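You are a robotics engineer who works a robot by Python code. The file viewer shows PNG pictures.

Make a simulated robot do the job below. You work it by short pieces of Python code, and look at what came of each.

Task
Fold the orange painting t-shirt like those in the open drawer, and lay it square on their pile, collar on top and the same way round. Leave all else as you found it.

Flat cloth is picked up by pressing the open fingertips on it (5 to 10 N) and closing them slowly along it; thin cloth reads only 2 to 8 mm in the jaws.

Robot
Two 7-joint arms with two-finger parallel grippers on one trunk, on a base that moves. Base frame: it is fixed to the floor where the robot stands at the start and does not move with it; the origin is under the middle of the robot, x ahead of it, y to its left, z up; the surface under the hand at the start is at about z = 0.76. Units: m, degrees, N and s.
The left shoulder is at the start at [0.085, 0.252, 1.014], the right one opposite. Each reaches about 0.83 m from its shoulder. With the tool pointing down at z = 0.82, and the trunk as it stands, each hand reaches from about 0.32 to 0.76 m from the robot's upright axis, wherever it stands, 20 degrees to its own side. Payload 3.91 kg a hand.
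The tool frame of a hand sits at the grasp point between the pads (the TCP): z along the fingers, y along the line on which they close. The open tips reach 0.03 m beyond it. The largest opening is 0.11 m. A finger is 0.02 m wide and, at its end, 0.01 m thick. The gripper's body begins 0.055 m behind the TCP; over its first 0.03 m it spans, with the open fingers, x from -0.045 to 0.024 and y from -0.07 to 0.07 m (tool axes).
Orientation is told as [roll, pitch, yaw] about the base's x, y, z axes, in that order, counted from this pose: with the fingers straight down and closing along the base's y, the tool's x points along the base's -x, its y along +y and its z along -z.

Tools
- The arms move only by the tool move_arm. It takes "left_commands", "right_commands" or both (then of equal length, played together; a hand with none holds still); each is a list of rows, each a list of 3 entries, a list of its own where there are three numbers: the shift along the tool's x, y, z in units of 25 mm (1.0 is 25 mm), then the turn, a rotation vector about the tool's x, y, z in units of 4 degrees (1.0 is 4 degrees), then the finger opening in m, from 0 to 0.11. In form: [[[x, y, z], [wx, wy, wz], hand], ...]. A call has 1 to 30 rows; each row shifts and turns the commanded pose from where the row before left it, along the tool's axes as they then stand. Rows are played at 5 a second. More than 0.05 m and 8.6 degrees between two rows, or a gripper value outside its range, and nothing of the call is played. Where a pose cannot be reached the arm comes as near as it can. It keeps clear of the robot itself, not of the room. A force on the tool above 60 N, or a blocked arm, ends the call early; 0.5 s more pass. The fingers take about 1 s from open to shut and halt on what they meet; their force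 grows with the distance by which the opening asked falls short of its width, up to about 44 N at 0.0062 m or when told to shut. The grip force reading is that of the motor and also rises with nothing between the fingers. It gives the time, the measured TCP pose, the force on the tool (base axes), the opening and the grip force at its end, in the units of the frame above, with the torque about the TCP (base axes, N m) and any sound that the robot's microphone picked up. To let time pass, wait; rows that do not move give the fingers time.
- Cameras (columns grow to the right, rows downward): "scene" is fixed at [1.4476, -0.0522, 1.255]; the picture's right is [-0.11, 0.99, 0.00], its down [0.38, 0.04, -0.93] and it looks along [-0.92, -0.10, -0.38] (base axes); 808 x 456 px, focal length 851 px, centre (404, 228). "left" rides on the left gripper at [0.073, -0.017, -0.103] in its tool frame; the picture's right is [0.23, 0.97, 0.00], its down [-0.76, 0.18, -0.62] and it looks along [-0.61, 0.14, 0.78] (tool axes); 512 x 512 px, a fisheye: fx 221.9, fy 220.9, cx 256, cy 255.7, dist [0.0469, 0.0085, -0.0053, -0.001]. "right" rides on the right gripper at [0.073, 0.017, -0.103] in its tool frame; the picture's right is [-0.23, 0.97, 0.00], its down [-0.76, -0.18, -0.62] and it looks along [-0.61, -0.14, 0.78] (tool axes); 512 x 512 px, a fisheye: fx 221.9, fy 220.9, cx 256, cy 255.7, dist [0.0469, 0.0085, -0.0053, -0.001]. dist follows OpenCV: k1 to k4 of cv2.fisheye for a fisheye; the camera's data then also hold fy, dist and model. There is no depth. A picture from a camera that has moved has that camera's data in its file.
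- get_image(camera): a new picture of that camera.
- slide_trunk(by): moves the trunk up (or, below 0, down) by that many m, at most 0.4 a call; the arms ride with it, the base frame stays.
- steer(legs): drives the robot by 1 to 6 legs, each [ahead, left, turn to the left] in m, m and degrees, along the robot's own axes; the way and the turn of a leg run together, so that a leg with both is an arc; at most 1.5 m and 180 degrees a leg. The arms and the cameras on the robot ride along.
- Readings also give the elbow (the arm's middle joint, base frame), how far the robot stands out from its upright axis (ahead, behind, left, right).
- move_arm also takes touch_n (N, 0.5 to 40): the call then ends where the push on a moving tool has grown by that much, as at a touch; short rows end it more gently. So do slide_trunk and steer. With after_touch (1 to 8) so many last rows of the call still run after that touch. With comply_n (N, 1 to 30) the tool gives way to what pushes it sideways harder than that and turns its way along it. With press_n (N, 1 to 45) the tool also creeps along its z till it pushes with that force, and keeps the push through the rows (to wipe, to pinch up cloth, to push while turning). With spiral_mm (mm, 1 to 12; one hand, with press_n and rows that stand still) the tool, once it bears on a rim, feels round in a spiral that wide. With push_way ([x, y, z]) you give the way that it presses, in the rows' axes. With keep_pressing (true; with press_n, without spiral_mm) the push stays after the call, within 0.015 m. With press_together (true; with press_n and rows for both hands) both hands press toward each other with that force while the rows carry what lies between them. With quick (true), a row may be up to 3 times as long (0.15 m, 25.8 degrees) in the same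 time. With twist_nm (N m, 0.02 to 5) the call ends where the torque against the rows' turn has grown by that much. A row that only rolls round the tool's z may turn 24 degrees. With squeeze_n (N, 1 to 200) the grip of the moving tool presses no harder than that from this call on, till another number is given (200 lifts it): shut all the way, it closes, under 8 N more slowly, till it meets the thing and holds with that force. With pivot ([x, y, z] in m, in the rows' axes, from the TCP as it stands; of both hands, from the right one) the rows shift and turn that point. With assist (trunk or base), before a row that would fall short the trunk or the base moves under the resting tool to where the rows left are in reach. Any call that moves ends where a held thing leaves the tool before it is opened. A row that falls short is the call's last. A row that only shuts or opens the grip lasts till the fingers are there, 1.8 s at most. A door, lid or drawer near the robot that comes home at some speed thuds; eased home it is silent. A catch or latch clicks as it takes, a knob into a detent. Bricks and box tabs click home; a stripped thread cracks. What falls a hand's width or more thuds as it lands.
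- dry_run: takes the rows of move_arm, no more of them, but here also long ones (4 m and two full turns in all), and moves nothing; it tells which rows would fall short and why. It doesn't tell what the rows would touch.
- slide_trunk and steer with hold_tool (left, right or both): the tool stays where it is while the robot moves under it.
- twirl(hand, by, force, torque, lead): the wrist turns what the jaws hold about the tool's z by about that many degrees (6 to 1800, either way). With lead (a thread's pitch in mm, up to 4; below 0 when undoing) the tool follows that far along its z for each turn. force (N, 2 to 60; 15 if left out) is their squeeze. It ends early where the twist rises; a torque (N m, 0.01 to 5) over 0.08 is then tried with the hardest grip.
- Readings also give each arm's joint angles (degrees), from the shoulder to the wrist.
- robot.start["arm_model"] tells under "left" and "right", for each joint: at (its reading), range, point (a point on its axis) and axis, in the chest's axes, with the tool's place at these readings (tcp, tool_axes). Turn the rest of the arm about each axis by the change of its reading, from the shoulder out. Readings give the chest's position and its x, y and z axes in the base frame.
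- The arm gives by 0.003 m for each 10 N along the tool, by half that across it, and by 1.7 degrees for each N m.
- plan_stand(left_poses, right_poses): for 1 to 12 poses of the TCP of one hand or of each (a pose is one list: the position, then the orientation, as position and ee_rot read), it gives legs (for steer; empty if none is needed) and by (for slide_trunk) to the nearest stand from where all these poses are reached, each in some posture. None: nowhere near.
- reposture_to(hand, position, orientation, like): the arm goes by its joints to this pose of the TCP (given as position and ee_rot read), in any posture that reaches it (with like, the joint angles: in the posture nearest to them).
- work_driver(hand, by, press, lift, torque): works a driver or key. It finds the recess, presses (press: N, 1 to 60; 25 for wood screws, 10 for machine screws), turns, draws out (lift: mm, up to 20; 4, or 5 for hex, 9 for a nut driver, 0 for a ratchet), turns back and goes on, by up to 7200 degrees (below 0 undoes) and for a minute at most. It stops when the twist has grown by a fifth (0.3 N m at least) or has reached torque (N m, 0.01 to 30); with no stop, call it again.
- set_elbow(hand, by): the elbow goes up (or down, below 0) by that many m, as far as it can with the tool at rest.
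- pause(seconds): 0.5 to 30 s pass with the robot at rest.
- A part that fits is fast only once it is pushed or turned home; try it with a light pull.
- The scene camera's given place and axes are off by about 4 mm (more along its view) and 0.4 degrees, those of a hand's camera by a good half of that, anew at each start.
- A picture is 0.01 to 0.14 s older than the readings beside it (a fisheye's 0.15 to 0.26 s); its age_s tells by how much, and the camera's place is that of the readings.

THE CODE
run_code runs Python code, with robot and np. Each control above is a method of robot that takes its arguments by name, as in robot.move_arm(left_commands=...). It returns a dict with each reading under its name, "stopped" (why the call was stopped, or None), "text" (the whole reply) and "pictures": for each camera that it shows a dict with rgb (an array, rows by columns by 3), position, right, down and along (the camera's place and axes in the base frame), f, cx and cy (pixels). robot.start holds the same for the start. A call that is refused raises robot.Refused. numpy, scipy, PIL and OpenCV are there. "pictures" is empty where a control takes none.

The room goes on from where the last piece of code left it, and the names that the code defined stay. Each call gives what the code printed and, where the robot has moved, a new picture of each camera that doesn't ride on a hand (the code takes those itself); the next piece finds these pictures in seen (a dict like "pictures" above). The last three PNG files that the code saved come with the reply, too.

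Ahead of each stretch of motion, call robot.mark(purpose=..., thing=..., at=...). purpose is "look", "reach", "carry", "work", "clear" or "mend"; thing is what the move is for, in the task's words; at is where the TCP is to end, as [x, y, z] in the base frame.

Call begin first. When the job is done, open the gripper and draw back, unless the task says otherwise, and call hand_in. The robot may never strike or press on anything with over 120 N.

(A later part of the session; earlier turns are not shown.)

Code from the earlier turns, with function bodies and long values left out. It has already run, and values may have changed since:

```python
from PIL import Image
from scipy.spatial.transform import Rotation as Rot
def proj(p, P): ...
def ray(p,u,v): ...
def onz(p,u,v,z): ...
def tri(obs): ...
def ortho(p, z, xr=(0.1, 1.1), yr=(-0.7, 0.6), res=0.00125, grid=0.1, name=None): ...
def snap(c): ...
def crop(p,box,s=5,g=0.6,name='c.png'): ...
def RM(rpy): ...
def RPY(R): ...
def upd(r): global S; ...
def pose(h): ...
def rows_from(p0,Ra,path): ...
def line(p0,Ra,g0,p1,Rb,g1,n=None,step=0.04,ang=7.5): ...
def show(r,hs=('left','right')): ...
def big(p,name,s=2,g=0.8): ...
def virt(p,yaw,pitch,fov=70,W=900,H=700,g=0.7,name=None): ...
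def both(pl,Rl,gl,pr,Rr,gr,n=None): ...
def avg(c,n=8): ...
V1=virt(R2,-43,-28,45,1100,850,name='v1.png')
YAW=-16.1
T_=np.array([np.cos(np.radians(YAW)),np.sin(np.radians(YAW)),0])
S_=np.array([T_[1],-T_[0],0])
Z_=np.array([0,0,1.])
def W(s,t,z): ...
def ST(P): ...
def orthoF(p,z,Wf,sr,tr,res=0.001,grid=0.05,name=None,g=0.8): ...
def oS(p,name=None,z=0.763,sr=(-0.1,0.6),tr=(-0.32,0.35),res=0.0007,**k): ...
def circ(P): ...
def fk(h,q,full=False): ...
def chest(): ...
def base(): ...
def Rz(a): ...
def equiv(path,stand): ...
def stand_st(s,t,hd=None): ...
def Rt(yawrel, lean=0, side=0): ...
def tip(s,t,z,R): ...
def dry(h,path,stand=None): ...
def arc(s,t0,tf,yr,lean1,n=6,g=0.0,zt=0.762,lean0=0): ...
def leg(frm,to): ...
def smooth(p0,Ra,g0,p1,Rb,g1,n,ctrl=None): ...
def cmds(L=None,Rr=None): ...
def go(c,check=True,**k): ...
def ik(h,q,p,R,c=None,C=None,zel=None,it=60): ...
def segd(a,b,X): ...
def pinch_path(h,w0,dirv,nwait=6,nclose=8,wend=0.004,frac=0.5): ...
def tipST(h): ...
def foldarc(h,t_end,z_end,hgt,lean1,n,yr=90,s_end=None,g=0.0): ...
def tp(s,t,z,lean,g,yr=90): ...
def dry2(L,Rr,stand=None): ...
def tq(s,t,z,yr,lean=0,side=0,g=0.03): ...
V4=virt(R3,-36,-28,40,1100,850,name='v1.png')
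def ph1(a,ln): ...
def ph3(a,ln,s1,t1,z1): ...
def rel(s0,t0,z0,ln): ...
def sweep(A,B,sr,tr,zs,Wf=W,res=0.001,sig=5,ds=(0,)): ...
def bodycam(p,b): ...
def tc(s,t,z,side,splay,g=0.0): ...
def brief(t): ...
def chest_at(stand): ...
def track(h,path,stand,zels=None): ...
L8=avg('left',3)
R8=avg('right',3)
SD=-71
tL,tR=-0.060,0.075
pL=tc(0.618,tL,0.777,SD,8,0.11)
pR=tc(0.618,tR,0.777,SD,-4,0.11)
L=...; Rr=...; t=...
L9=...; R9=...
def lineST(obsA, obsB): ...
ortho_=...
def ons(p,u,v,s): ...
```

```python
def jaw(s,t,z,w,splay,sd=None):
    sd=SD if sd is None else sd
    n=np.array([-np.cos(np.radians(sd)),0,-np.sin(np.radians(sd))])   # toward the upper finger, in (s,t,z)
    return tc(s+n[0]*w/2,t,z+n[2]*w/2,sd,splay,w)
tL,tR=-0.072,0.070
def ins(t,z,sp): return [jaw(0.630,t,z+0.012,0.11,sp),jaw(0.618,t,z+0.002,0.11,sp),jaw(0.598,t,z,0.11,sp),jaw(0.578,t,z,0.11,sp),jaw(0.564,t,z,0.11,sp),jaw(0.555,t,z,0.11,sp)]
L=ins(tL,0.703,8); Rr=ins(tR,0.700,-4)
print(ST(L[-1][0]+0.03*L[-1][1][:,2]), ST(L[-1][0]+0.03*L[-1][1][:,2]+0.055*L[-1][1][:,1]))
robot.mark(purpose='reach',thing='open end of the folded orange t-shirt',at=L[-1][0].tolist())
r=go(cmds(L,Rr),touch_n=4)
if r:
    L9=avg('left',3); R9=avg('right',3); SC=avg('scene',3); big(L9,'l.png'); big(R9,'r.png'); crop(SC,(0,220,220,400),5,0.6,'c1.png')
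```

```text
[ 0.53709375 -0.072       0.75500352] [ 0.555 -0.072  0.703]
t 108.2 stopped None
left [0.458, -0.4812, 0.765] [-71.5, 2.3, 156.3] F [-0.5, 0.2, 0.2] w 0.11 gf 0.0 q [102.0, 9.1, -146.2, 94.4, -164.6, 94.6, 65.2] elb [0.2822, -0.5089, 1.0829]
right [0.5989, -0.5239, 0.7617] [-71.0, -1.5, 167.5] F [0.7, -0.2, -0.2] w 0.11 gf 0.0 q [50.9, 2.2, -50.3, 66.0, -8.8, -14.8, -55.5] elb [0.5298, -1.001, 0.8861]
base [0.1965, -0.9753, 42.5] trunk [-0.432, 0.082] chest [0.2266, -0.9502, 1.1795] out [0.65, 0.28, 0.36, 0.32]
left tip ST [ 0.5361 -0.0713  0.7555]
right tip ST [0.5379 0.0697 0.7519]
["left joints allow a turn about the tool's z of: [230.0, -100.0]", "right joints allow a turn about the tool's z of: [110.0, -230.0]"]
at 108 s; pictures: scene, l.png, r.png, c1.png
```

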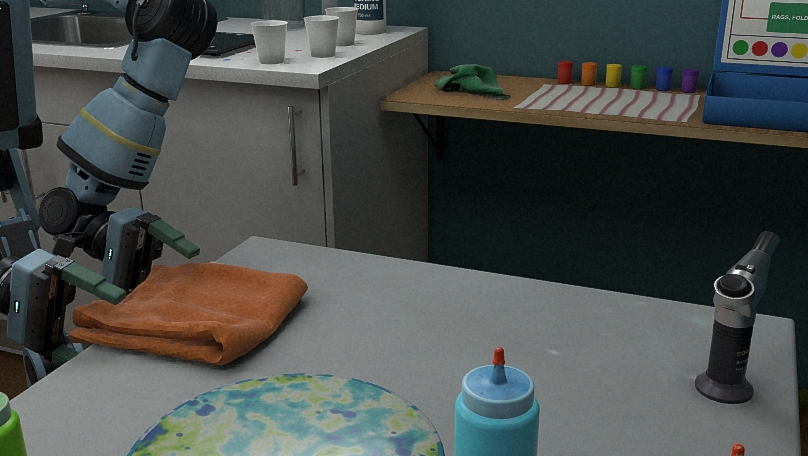

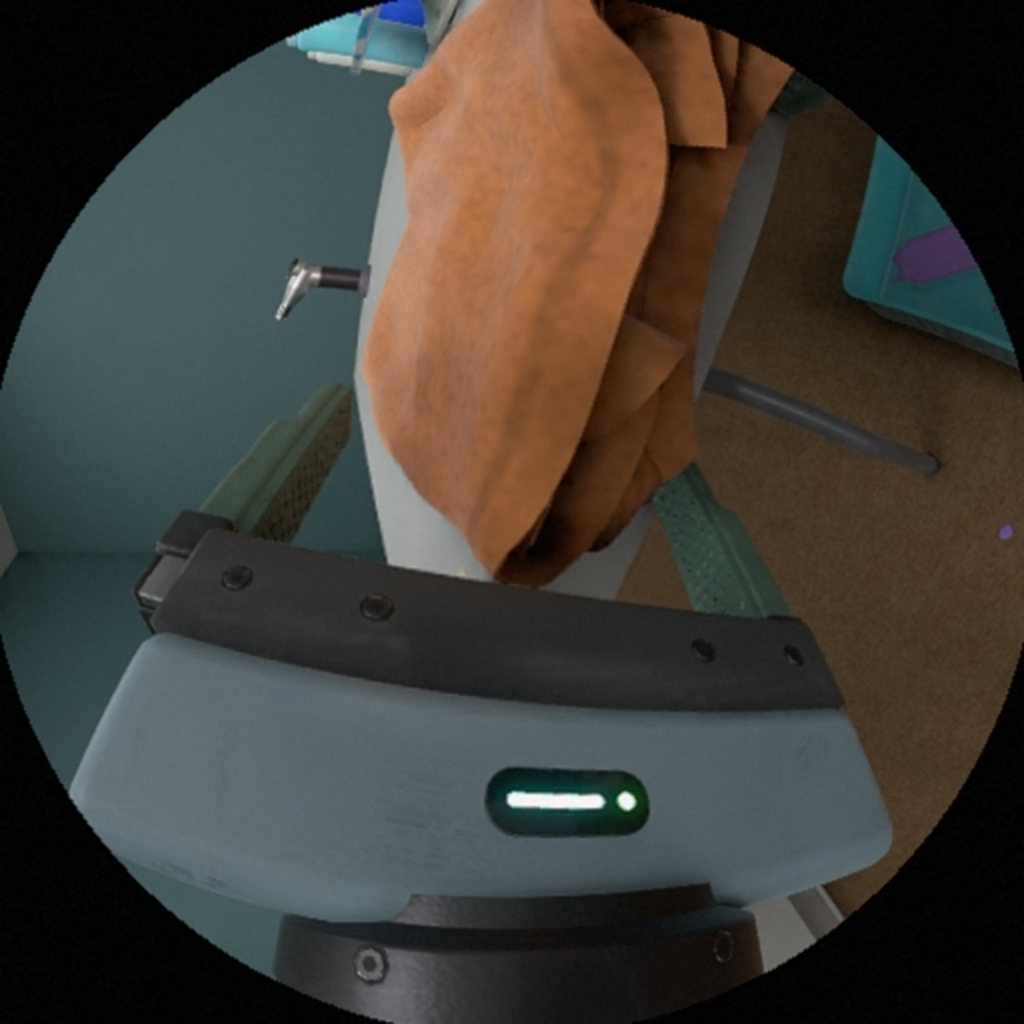

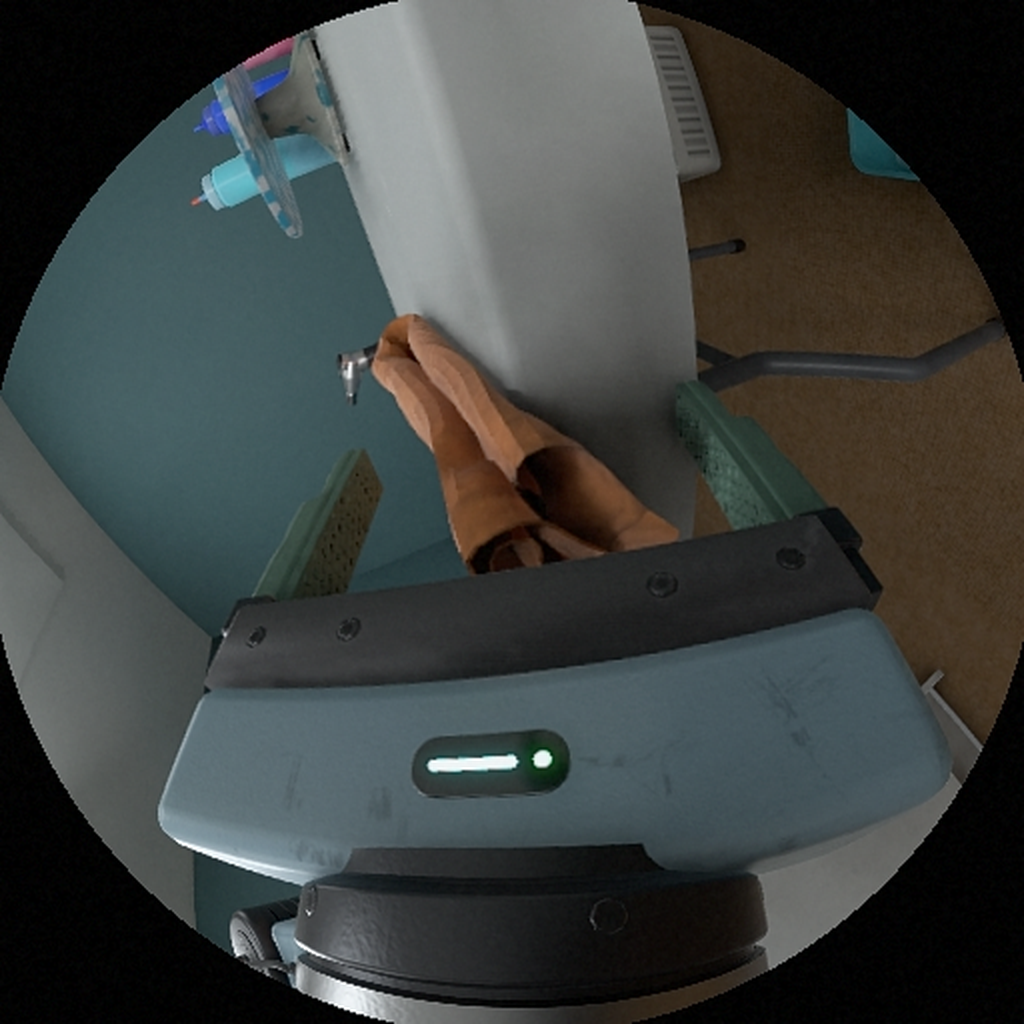

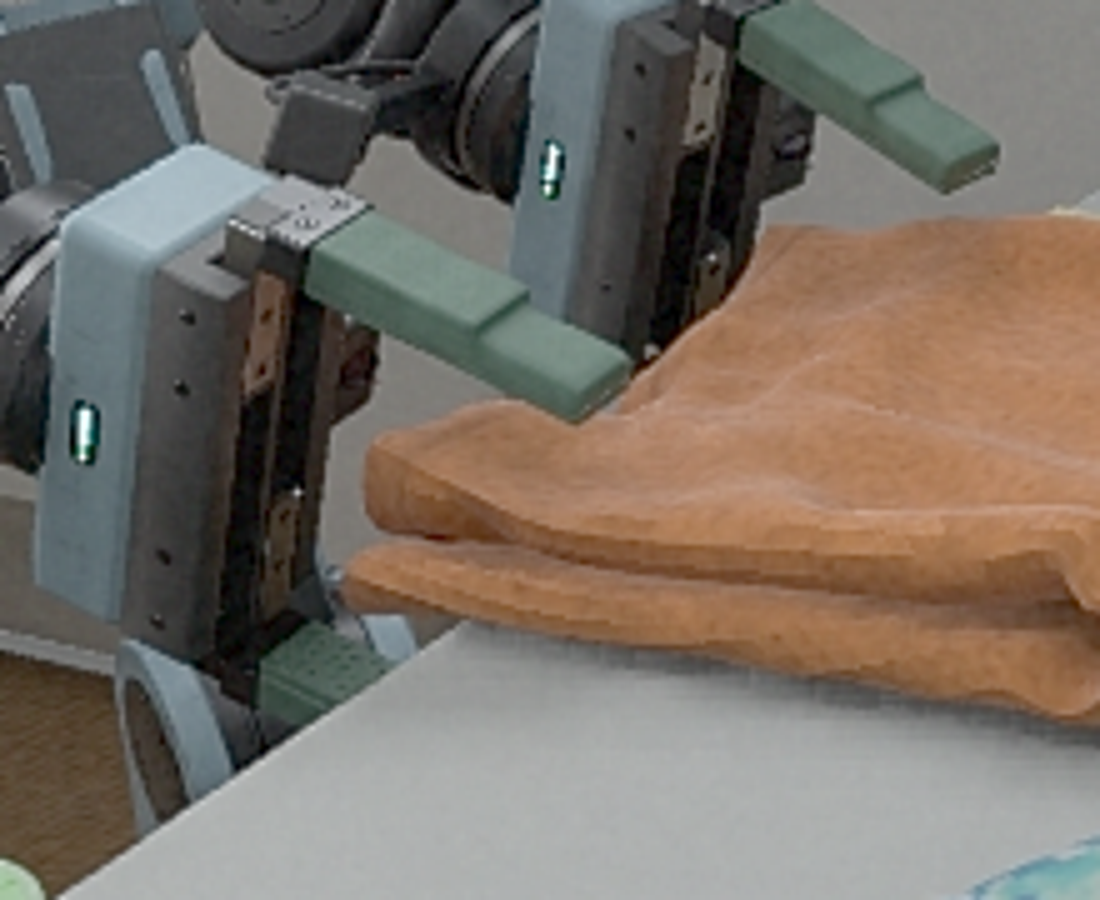

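```python
for nm,p_,u,v,ss in [('shF',R9,530,452,(0.578,0.586)),('hemF edge',R9,505,531,(0.578,0.586)),('neckF',R9,677,538,(0.585,0.595)),('hemN edge',L9,520,587,(0.58,0.588)),('shN',L9,597,551,(0.572,0.582)),('neckN',L9,697,458,(0.575,0.59))]:
    print(nm,[ons(p_,u,v,s) for s in ss])
```

```text
shF [array([0.578, 0.091, 0.757]), array([0.586, 0.097, 0.759])]
hemF edge [array([0.578, 0.071, 0.769]), array([0.586, 0.078, 0.769])]
neckF [array([0.585, 0.044, 0.719]), array([0.595, 0.058, 0.726])]
hemN edge [array([ 0.58 , -0.098,  0.764]), array([ 0.588, -0.09 ,  0.769])]
shN [array([ 0.572, -0.092,  0.734]), array([ 0.582, -0.084,  0.743])]
neckN [array([ 0.575, -0.055,  0.711]), array([ 0.59 , -0.048,  0.729])]
at 108 s; pictures: none, as the robot has not moved
```

```python
def cl(t,z0,z1,sp):
    out=[]
    for k in range(1,7):
        z=z0+(z1-z0)*k/6; out.append(jaw(0.555+0.0035*k/6,t,z,0.11-(z-z0)/np.sin(np.radians(-SD)),sp))
    w0=out[-1][2]
    for k in range(1,6):
        w=w0+(0.009-w0)*k/5; out.append(jaw(0.5585-0.0045*k/5,t,z1,w,sp))
    p,R,_=out[-1]
    return out+[(p,R,0.0)]*2
L=cl(-0.071,0.703,0.760,8); Rr=cl(0.069,0.700,0.755,-4)
robot.mark(purpose='work',thing='grip all layers of the folded orange t-shirt',at=L[-1][0].tolist())
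r=go(cmds(L,Rr))
if r:
    L10=avg('left',3); R10=avg('right',3); SC=avg('scene',3); big(L10,'l.png'); big(R10,'r.png'); crop(SC,(0,220,320,400),4,0.6,'c1.png')
```

```text
t 116.2 stopped None
left [0.4535, -0.4976, 0.7759] [-71.4, 2.8, 156.2] F [-0.5, 0.9, 4.0] w 0.009 gf 7.1 q [103.2, 8.5, -145.8, 98.4, -163.5, 97.7, 66.1] elb [0.286, -0.51, 1.0892]
right [0.595, -0.5385, 0.7697] [-71.2, -1.1, 167.8] F [1.0, -0.5, 2.2] w 0.008 gf 9.0 q [49.3, 5.0, -50.9, 72.1, -8.5, -17.5, -55.4] elb [0.534, -1.0179, 0.88]
base [0.1965, -0.9754, 42.5] trunk [-0.432, 0.082] chest [0.2261, -0.9505, 1.1791] out [0.62, 0.28, 0.35, 0.34]
left tip ST [ 0.5532 -0.071   0.7663]
right tip ST [0.553  0.0699 0.76  ]
['left_mean force: [-0.72, 1.01, 3.75]', 'right_mean force: [1.06, -0.5, 2.29]', "left joints allow a turn about the tool's z of: [240.0, -100.0]", "right joints allow a turn about the tool's z of: [100.0, -230.0]"]
at 116 s; pictures: scene, l.png, r.png, c1.png
```

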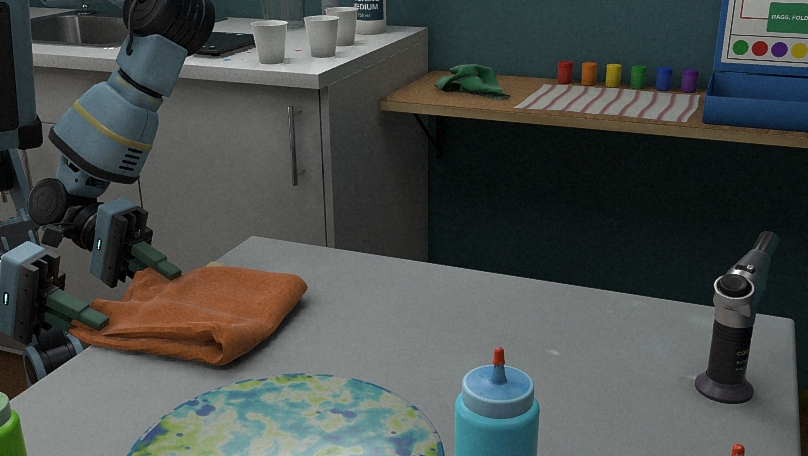

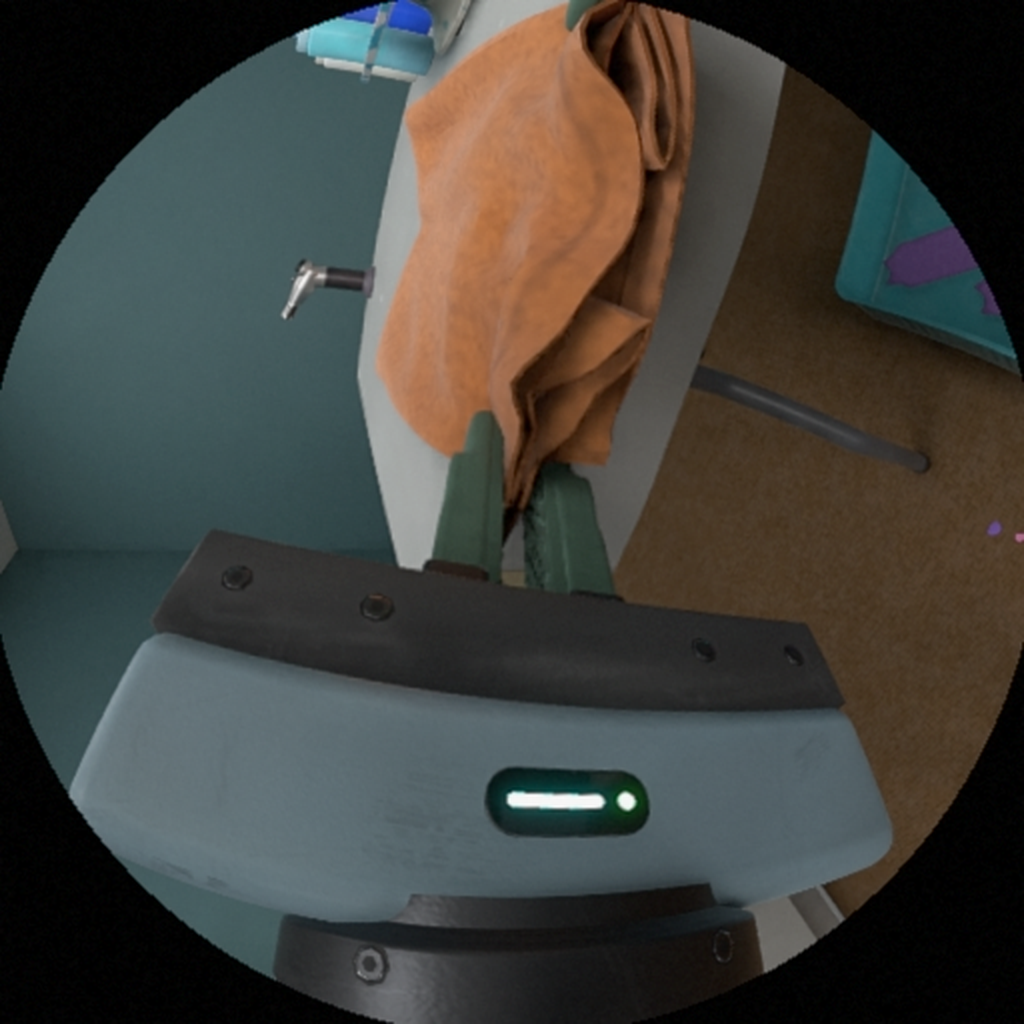

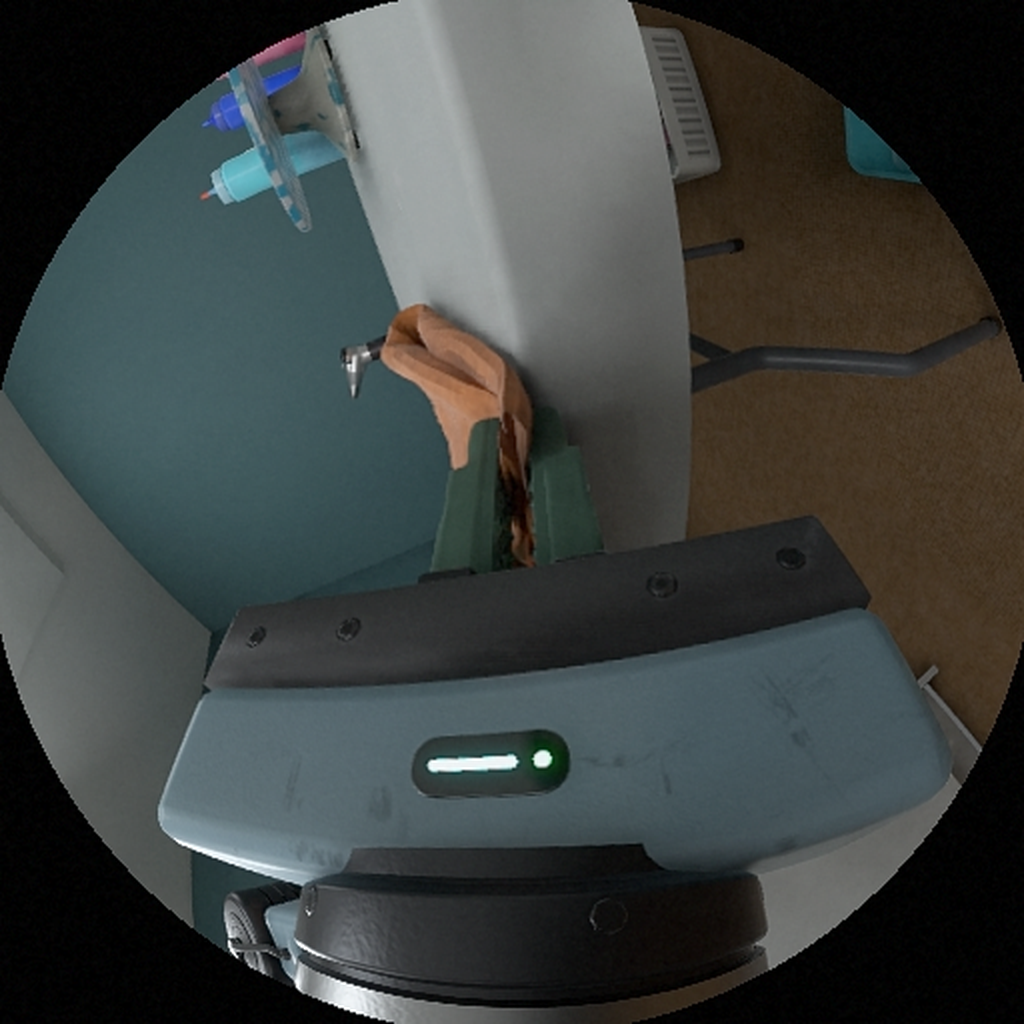

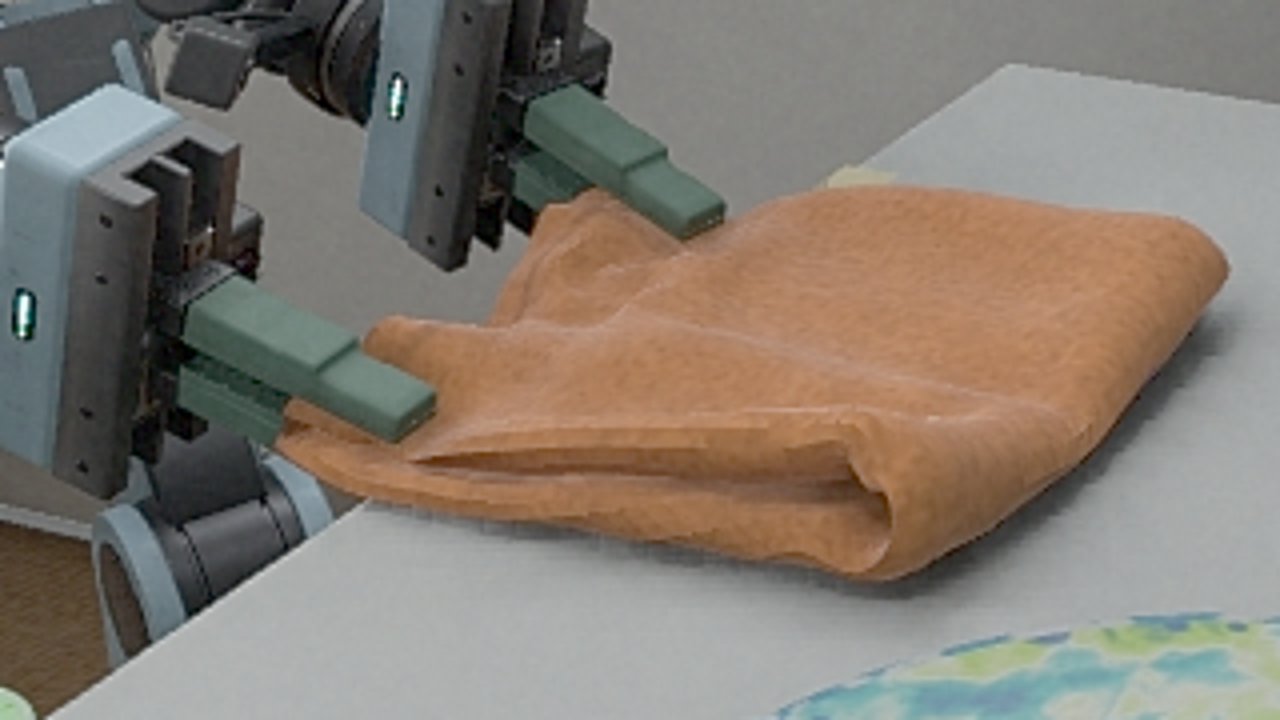

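```python
HALF=0.0705
def pair(C,psi,pitch,spL=8,spR=-4,half=HALF,g=(0.0,0.0),dz=(0,0)):
    # C: middle between the fingertips; fingers lean toward heading psi by pitch (0 = straight down)
    Q=Rz(psi-(YAW+90)); left=Rz(psi)@np.array([0,1.,0]); out=[]
    for sgn,sp,gg,d in ((1,spL,g[0],dz[0]),(-1,spR,g[1],dz[1])):
        R=Q@Rot.from_rotvec(T_*np.radians(pitch)).as_matrix()@Rt(180,sp,0)
        out.append((np.asarray(C)+sgn*half*left+d*Z_-0.03*R[:,2],R,gg))
    return out
from scipy.interpolate import PchipInterpolator as PC
b0=base(); Cend=np.array([b0[0],b0[1],1.115])+0.43*(Rz(b0[2])@[1,0,0]); ce=ST(Cend); print(ce)
key=np.array([[0,0.553,-0.0005,0.763,73.9,71,0.003],[3,0.548,0,0.81,73.9,60,0.002],[6,0.538,0,0.875,73.9,42,0.001],[9,0.535,0,0.945,73.9,24,0],[12,0.565,0.003,1.02,70,14,0],[16,0.66,0.015,1.09,56,10,0],[20,ce[0],ce[1],1.115,b0[2],10,0]])
f=PC(key[:,0],key[:,1:]); L=[];Rr=[]
for k in range(1,21):
    s,t,z,psi,pit,d=f(k); a,b=pair(W(s,t,z),psi,pit,dz=(d,-d)); L.append(a); Rr.append(b)
robot.mark(purpose='carry',thing='folded orange t-shirt',at=L[-1][0].tolist())
r=go(cmds(L,Rr))
if r:
    L11=avg('left',3); R11=avg('right',3); big(L11,'l.png'); big(R11,'r.png')
```

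```text
[0.74457115 0.03435727 1.115     ]
t 120.8 stopped None
left [0.4601, -0.6302, 1.1442] [-9.7, 8.1, 131.1] F [-0.2, 0.4, -0.6] w 0.0085 gf 5.2 q [146.0, 31.8, -98.9, 113.5, -69.0, 77.6, -10.7] elb [0.1561, -0.47, 1.3289]
right [0.5584, -0.7393, 1.1432] [-9.9, -3.8, 133.4] F [0.0, 0.3, -0.8] w 0.0076 gf 7.7 q [125.4, 26.7, -74.9, 111.8, 98.3, -100.2, -4.0] elb [0.7159, -1.0121, 1.2439]
base [0.1965, -0.9753, 42.5] trunk [-0.432, 0.082] chest [0.2265, -0.9495, 1.1789] out [0.47, 0.28, 0.47, 0.44]
left tip ST [ 0.7048 -0.0259  1.1149]
right tip ST [0.779  0.0935 1.1137]
["left joints allow a turn about the tool's z of: [160.0, -190.0]", "right joints allow a turn about the tool's z of: [180.0, -160.0]"]
at 121 s; pictures: scene, l.png, r.png
```

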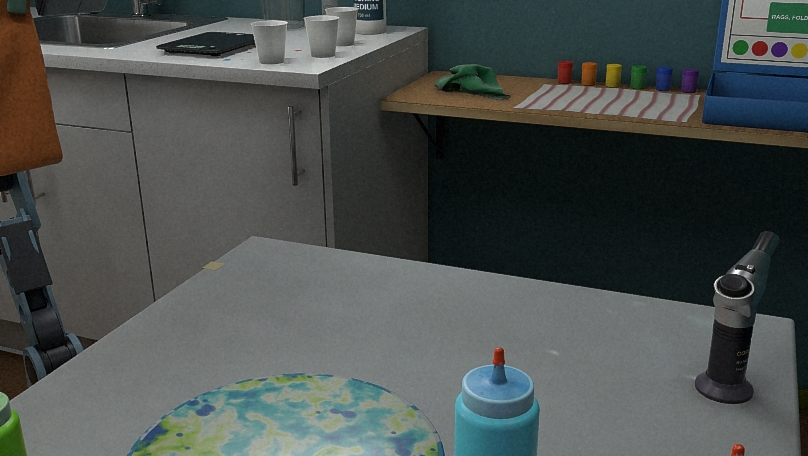

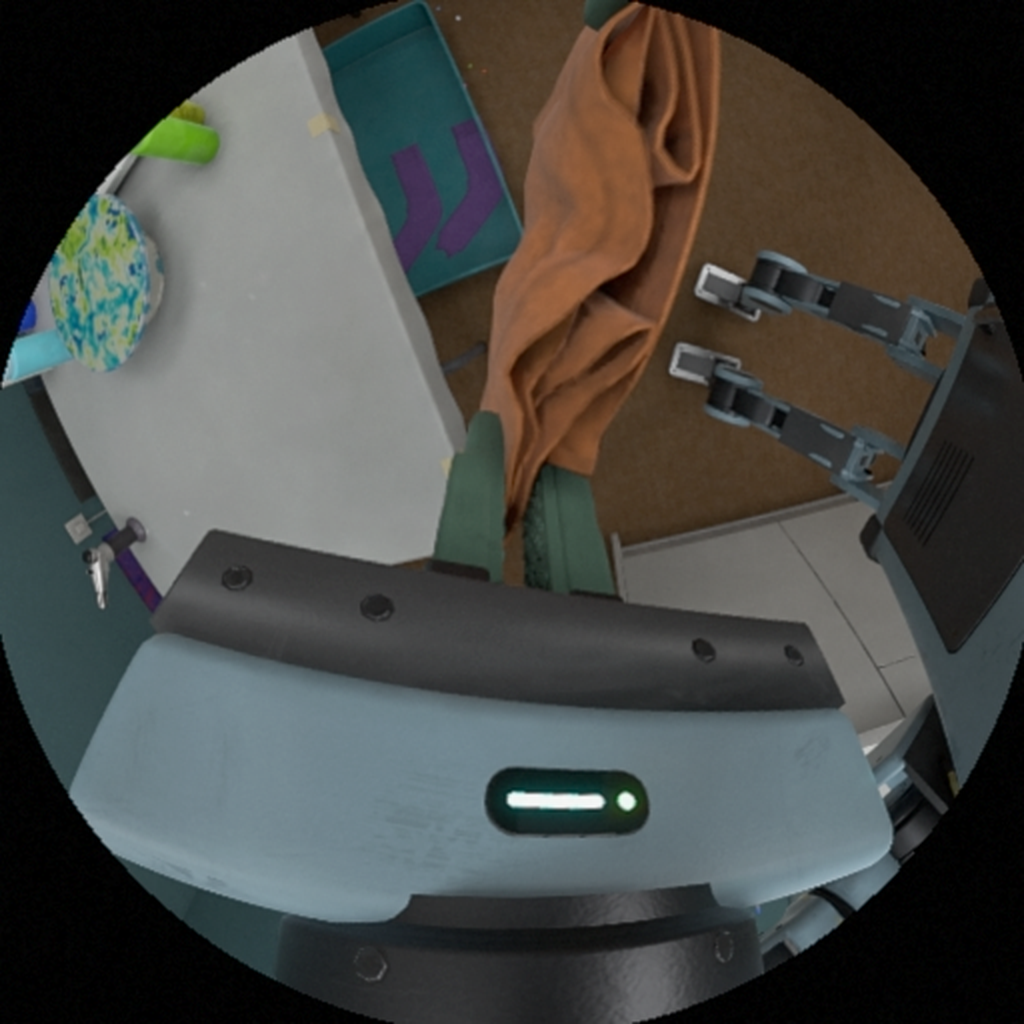

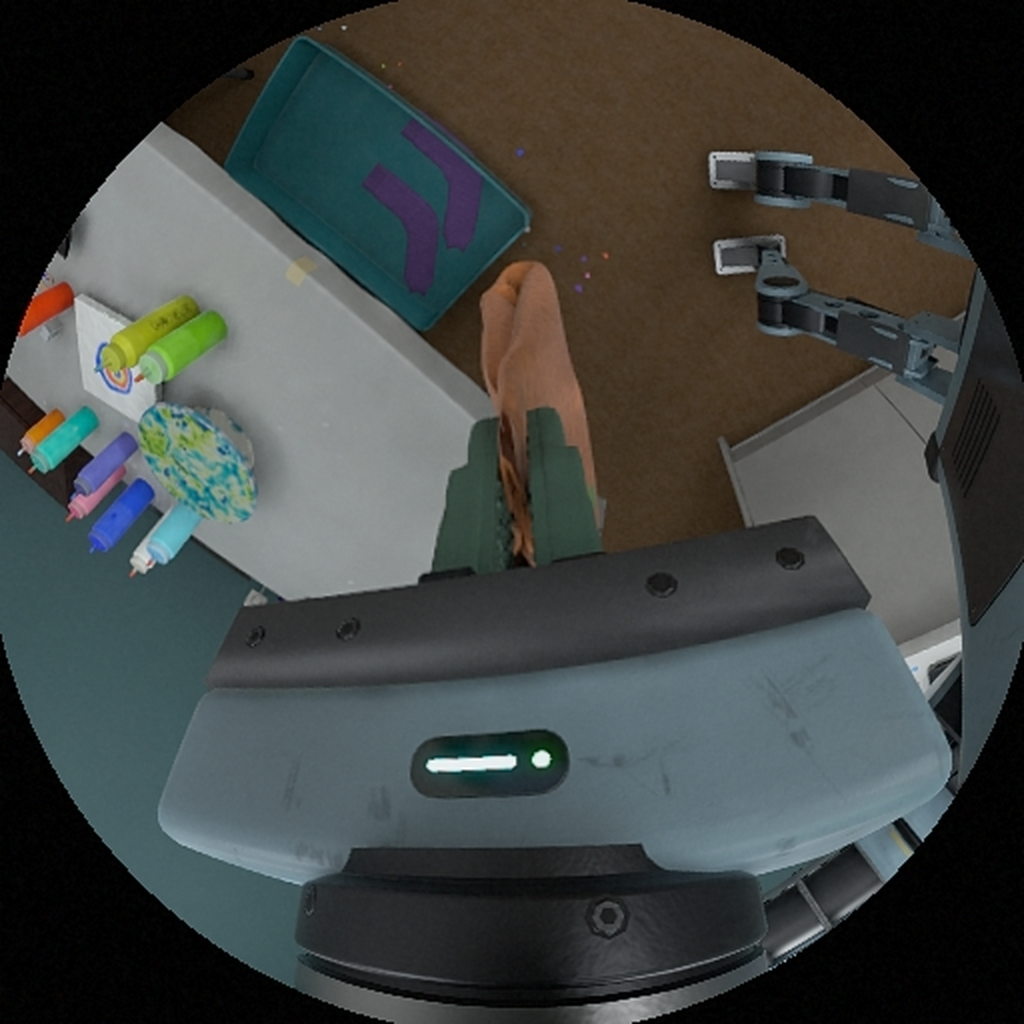

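```python
SC=snap('scene'); print('bottom',[ST(onz(SC,55,166,z)).round(3) for z in (0.90,0.915,0.93)])
b0=base(); w=stand_st(1.175,0.30,-14.0); lg=leg(b0,w); print(w,lg)
robot.mark(purpose='carry',thing='folded orange t-shirt',at=(np.array([w[0],w[1],1.144])+0.425*(Rz(w[2])@[1,0,0])).tolist())
r=upd(robot.steer(legs=[lg])); show(r); b0=base(); print(ST([b0[0],b0[1],0]),b0[2]-YAW, tipST('left'),tipST('right'))
print([l for l in r['text'].split('\n') if l.split(':')[0] not in robot.start])
L12=avg('left',6); R12=avg('right',6); big(L12,'l.png'); big(R12,'r.png')
```

```text
bottom [array([ 0.726, -0.072,  0.9  ]), array([ 0.69 , -0.037,  0.915]), array([ 0.654, -0.002,  0.93 ])]
(np.float64(0.6493890286169843), np.float64(-1.1721099021258863), -14.0) [0.4067915434173499, -0.31483652811383, -56.5]
t 125.4 stopped None
left [1.0814, -1.1948, 1.1443] [-9.7, 8.1, 74.6] F [0.0, 0.2, -0.6] w 0.0084 gf 4.6 q [146.0, 31.8, -98.9, 113.5, -69.0, 77.6, -10.7] elb [1.047, -0.8529, 1.3292]
right [1.0441, -1.3375, 1.1441] [-9.9, -3.8, 76.5] F [0.0, -0.2, -0.5] w 0.0076 gf 6.8 q [125.4, 26.7, -74.9, 111.7, 98.3, -100.3, -3.7] elb [0.9049, -1.6189, 1.2441]
base [0.6504, -1.1697, -14.4] trunk [-0.432, 0.083] chest [0.6853, -1.1764, 1.1791] out [0.47, 0.28, 0.47, 0.44]
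[1.17240426 0.30030302 0.        ] 1.700000000000001 [1.08110174 0.72646464 1.11502391] [1.22225365 0.73015889 1.11461169]
['cut short: leg 1']
at 126 s; pictures: scene, l.png, r.png
```

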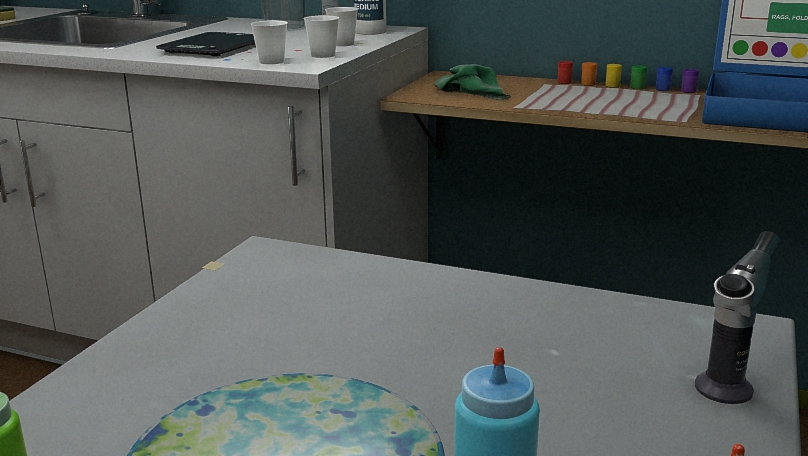

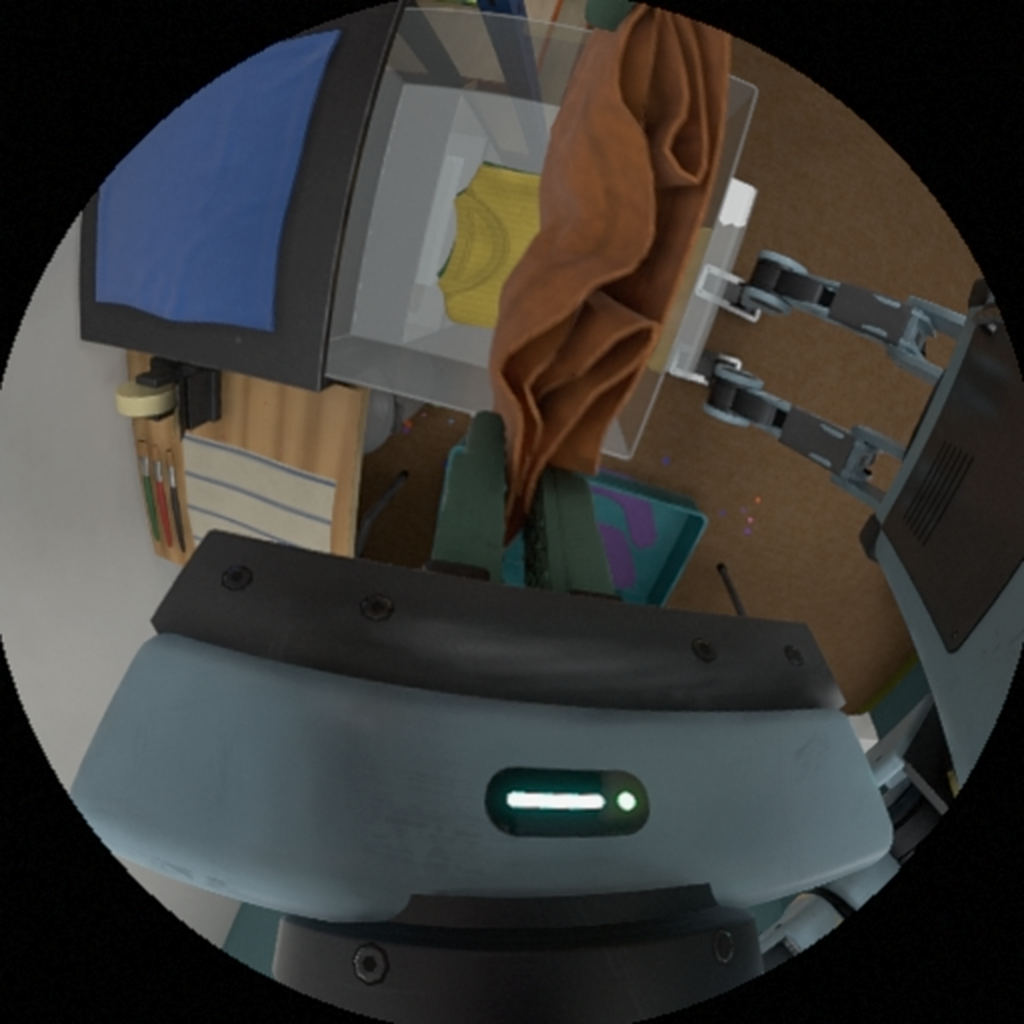

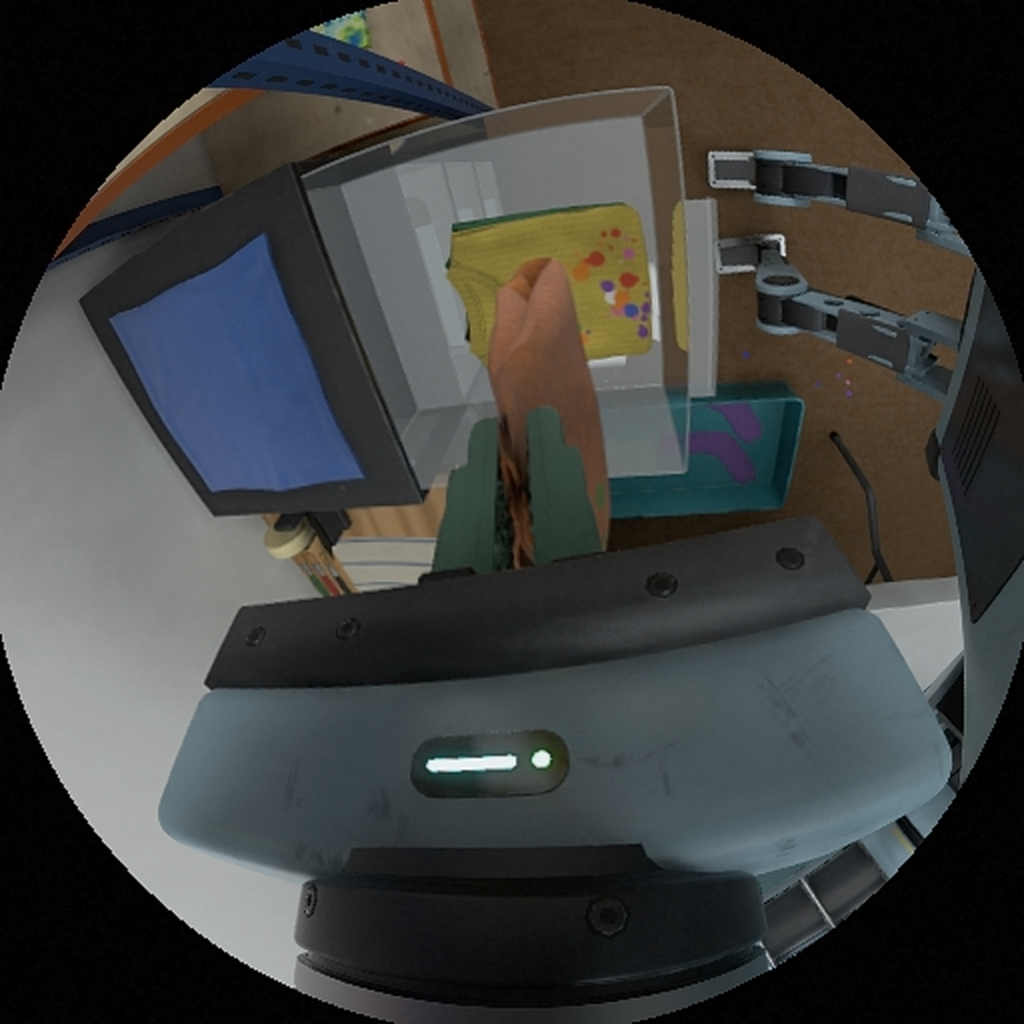

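```python
print(r['text'][-700:])
for nm,o in {'pile backR':[(L12,482,165),(R12,453,233)],'neckR':[(L12,455,199),(R12,447,266)],'neckL':[(L12,439,281),(R12,467,343)],'rim FR':[(L12,757,85),(R12,672,87)],'rim FL':[(L12,630,458),(R12,687,472)],'cart FL':[(L12,321,388),(R12,422,502)],'blue FL':[(L12,273,330),(R12,363,477)],'blue FR':[(L12,340,31),(R12,265,233)]}.items():
    X,e=tri([(p,u/2,v/2) for p,u,v in o]); print(nm,ST(X).round(3),e)
print('old views:',tri([(R12,453/2,233/2),(V1,660,381),(V4,665,372)]),tri([(R12,640/2,208/2),(V1,812,478),(V4,793,487)]),tri([(R12,652/2,353/2),(V1,605,560),(V4,545,553)]),tri([(L12,447/2,320/2),(V1,467,433),(V4,440,413)]))
im=np.hstack([oS(L12,z=0.70,sr=(0.98,1.42),tr=(0.55,0.98),res=0.0007,grid=0.02),oS(R12,z=0.70,sr=(0.98,1.42),tr=(0.55,0.98),res=0.0007,grid=0.02)]); Image.fromarray(im).save('o1.png')
im=np.hstack([oS(L12,z=0.872,sr=(0.94,1.46),tr=(0.55,0.98),res=0.0008,grid=0.04),oS(R12,z=0.872,sr=(0.94,1.46),tr=(0.55,0.98),res=0.0008,grid=0.04)]); Image.fromarray(im).save('o2.png')
```

```text
asp_force: 4.6
left_joint angles: [146.0, 31.8, -98.9, 113.5, -69.0, 77.6, -10.7]
left_elbow: [1.047, -0.8529, 1.3292]
right_position: [1.0441, -1.3375, 1.1441]
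right_ee_rot: [-9.9, -3.8, 76.5]
right_ft_force: [0.0, -0.2, -0.5]
right_ft_torque: [0.03, -0.01, 0.03]
right_grip_width: 0.0076
right_grasp_force: 6.8
right_joint angles: [125.4, 26.7, -74.9, 111.7, 98.3, -100.3, -3.7]
right_elbow: [0.9049, -1.6189, 1.2441]
trunk travel left (down, up): [-0.432, 0.083]
robot x, y, heading: [0.6504, -1.1697, -14.4]
stands out: [0.47, 0.28, 0.47, 0.44]
chest position: [0.6853, -1.1764, 1.1791]
chest axes: [[0.8913, -0.224, -0.3942], [0.2436, 0.9699, -0.0003], [0.3824, -0.0958, 0.919]]
cut short: leg 1
pile backR [1.252 0.859 0.721] [0.0038 0.0038]
neckR [1.21  0.887 0.69 ] [0.0047 0.0047]
neckL [1.105 0.882 0.699] [0.002 0.002]
rim FR [1.351 0.635 0.896] [0.0009 0.0009]
rim FL [1.01  0.626 0.876] [0.0012 0.0012]
cart FL [0.997 0.919 0.891] [0.0024 0.0024]
blue FL [1.044 0.976 0.896] [0.0023 0.0023]
blue FR [1.317 0.96  0.904] [0.005 0.005]
old views: (array([ 1.1617, -1.4037,  0.7009]), array([0.0074, 0.007 , 0.0107])) (array([ 0.9575, -1.3438,  0.7138]), array([0.0079, 0.0083, 0.0101])) (array([ 1.0017, -1.1717,  0.7032]), array([0.011 , 0.0057, 0.01  ])) (array([ 1.2144, -1.2263,  0.6958]), array([0.0126, 0.007 , 0.0113]))
at 126 s; pictures: o1.png, o2.png
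```

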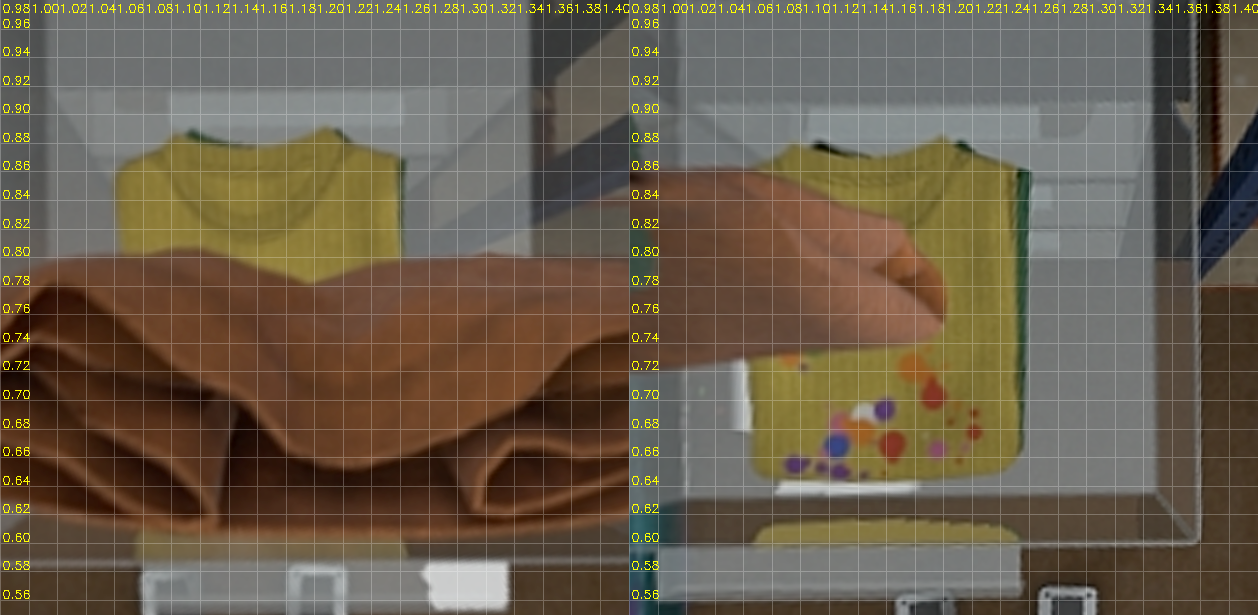

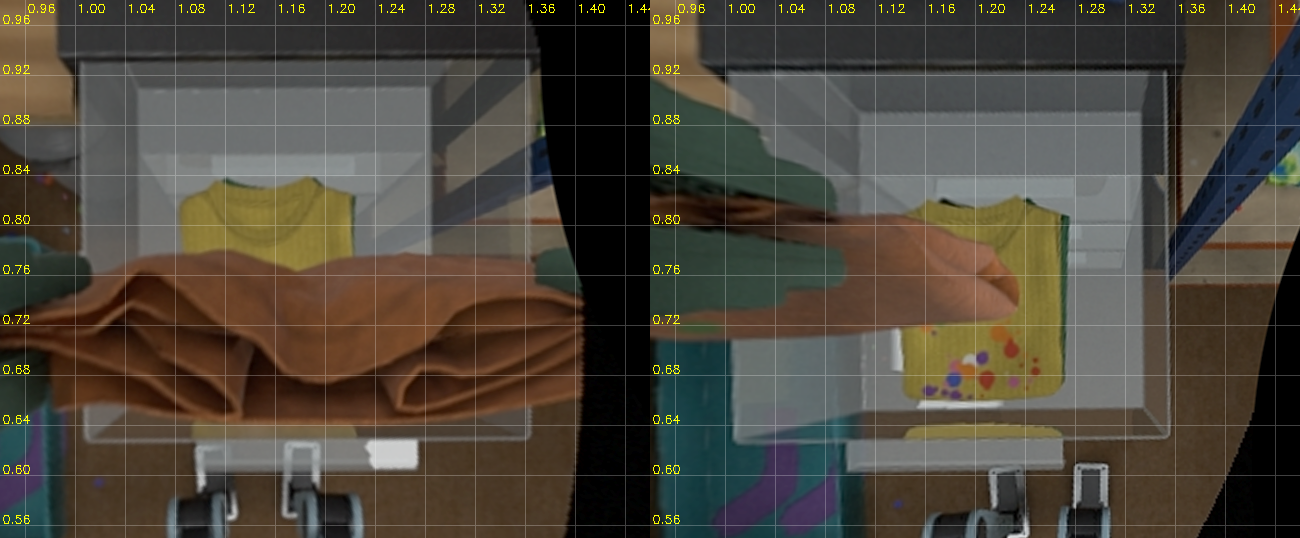

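```python
PSI=-15.6; SM=1.157
a=tipST('left'); b=tipST('right'); m=(a+b)/2
key=np.array([[0,m[0],m[1],m[2],-14.4,10,8,-4],[3,1.154,0.70,1.075,-15,7,7.3,-2.8],[6,1.156,0.675,1.01,-15.4,3,6.6,-1.4],[9,SM,0.658,0.945,PSI,0,6,0],[11,SM,0.654,0.92,PSI,0,6,0]])
f=PC(key[:,0],key[:,1:]); L=[];Rr=[]
for k in range(1,12):
    s,t,z,psi,pit,sl,sr_=f(k); x,y=pair(W(s,t,z),psi,pit,sl,sr_); L.append(x); Rr.append(y)
test=[pair(W(SM,t,z),PSI,pit,6,0) for t,z,pit in [(0.652,0.895,0),(0.70,0.86,-8),(0.77,0.80,-10),(0.83,0.725,-8),(0.865,0.73,12),(0.83,0.85,12)]]
t=dry2(L+[x for x,y in test],Rr+[y for x,y in test]); print(t)
if 'short' not in t:
    robot.mark(purpose='carry',thing='folded orange t-shirt onto the pile',at=L[-1][0].tolist())
    r=go(cmds(L,Rr))
    L13=avg('left',4); R13=avg('right',4); big(L13,'l.png'); big(R13,'r.png')
    im=np.hstack([oS(L13,z=0.70,sr=(0.98,1.42),tr=(0.55,0.98),res=0.0007,grid=0.02),oS(R13,z=0.70,sr=(0.98,1.42),tr=(0.55,0.98),res=0.0007,grid=0.02)]); Image.fromarray(im).save('o1.png')
```

```text
every row is in reach
t 129.0 stopped None
left [1.0146, -1.1831, 0.9498] [-0.1, 6.0, 74.4] F [-0.2, 0.0, -0.8] w 0.0084 gf 5.2 q [129.2, 27.9, -113.1, 126.5, -87.9, 63.4, 4.0] elb [1.086, -0.8821, 1.2459]
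right [0.9765, -1.322, 0.9495] [0.2, 0.0, 74.5] F [0.1, -0.1, -0.5] w 0.0074 gf 7.4 q [107.2, 27.3, -90.3, 124.5, 84.1, -90.5, 8.5] elb [0.9098, -1.6229, 1.1401]
base [0.6507, -1.17, -14.4] trunk [-0.432, 0.083] chest [0.6857, -1.177, 1.1804] out [0.43, 0.28, 0.45, 0.44]
left tip ST [1.0874 0.654  0.92  ]
right tip ST [1.2283 0.6557 0.9195]
["left joints allow a turn about the tool's z of: [170.0, -170.0]", "right joints allow a turn about the tool's z of: [160.0, -180.0]"]
at 129 s; pictures: scene, l.png, r.png, o1.png
```

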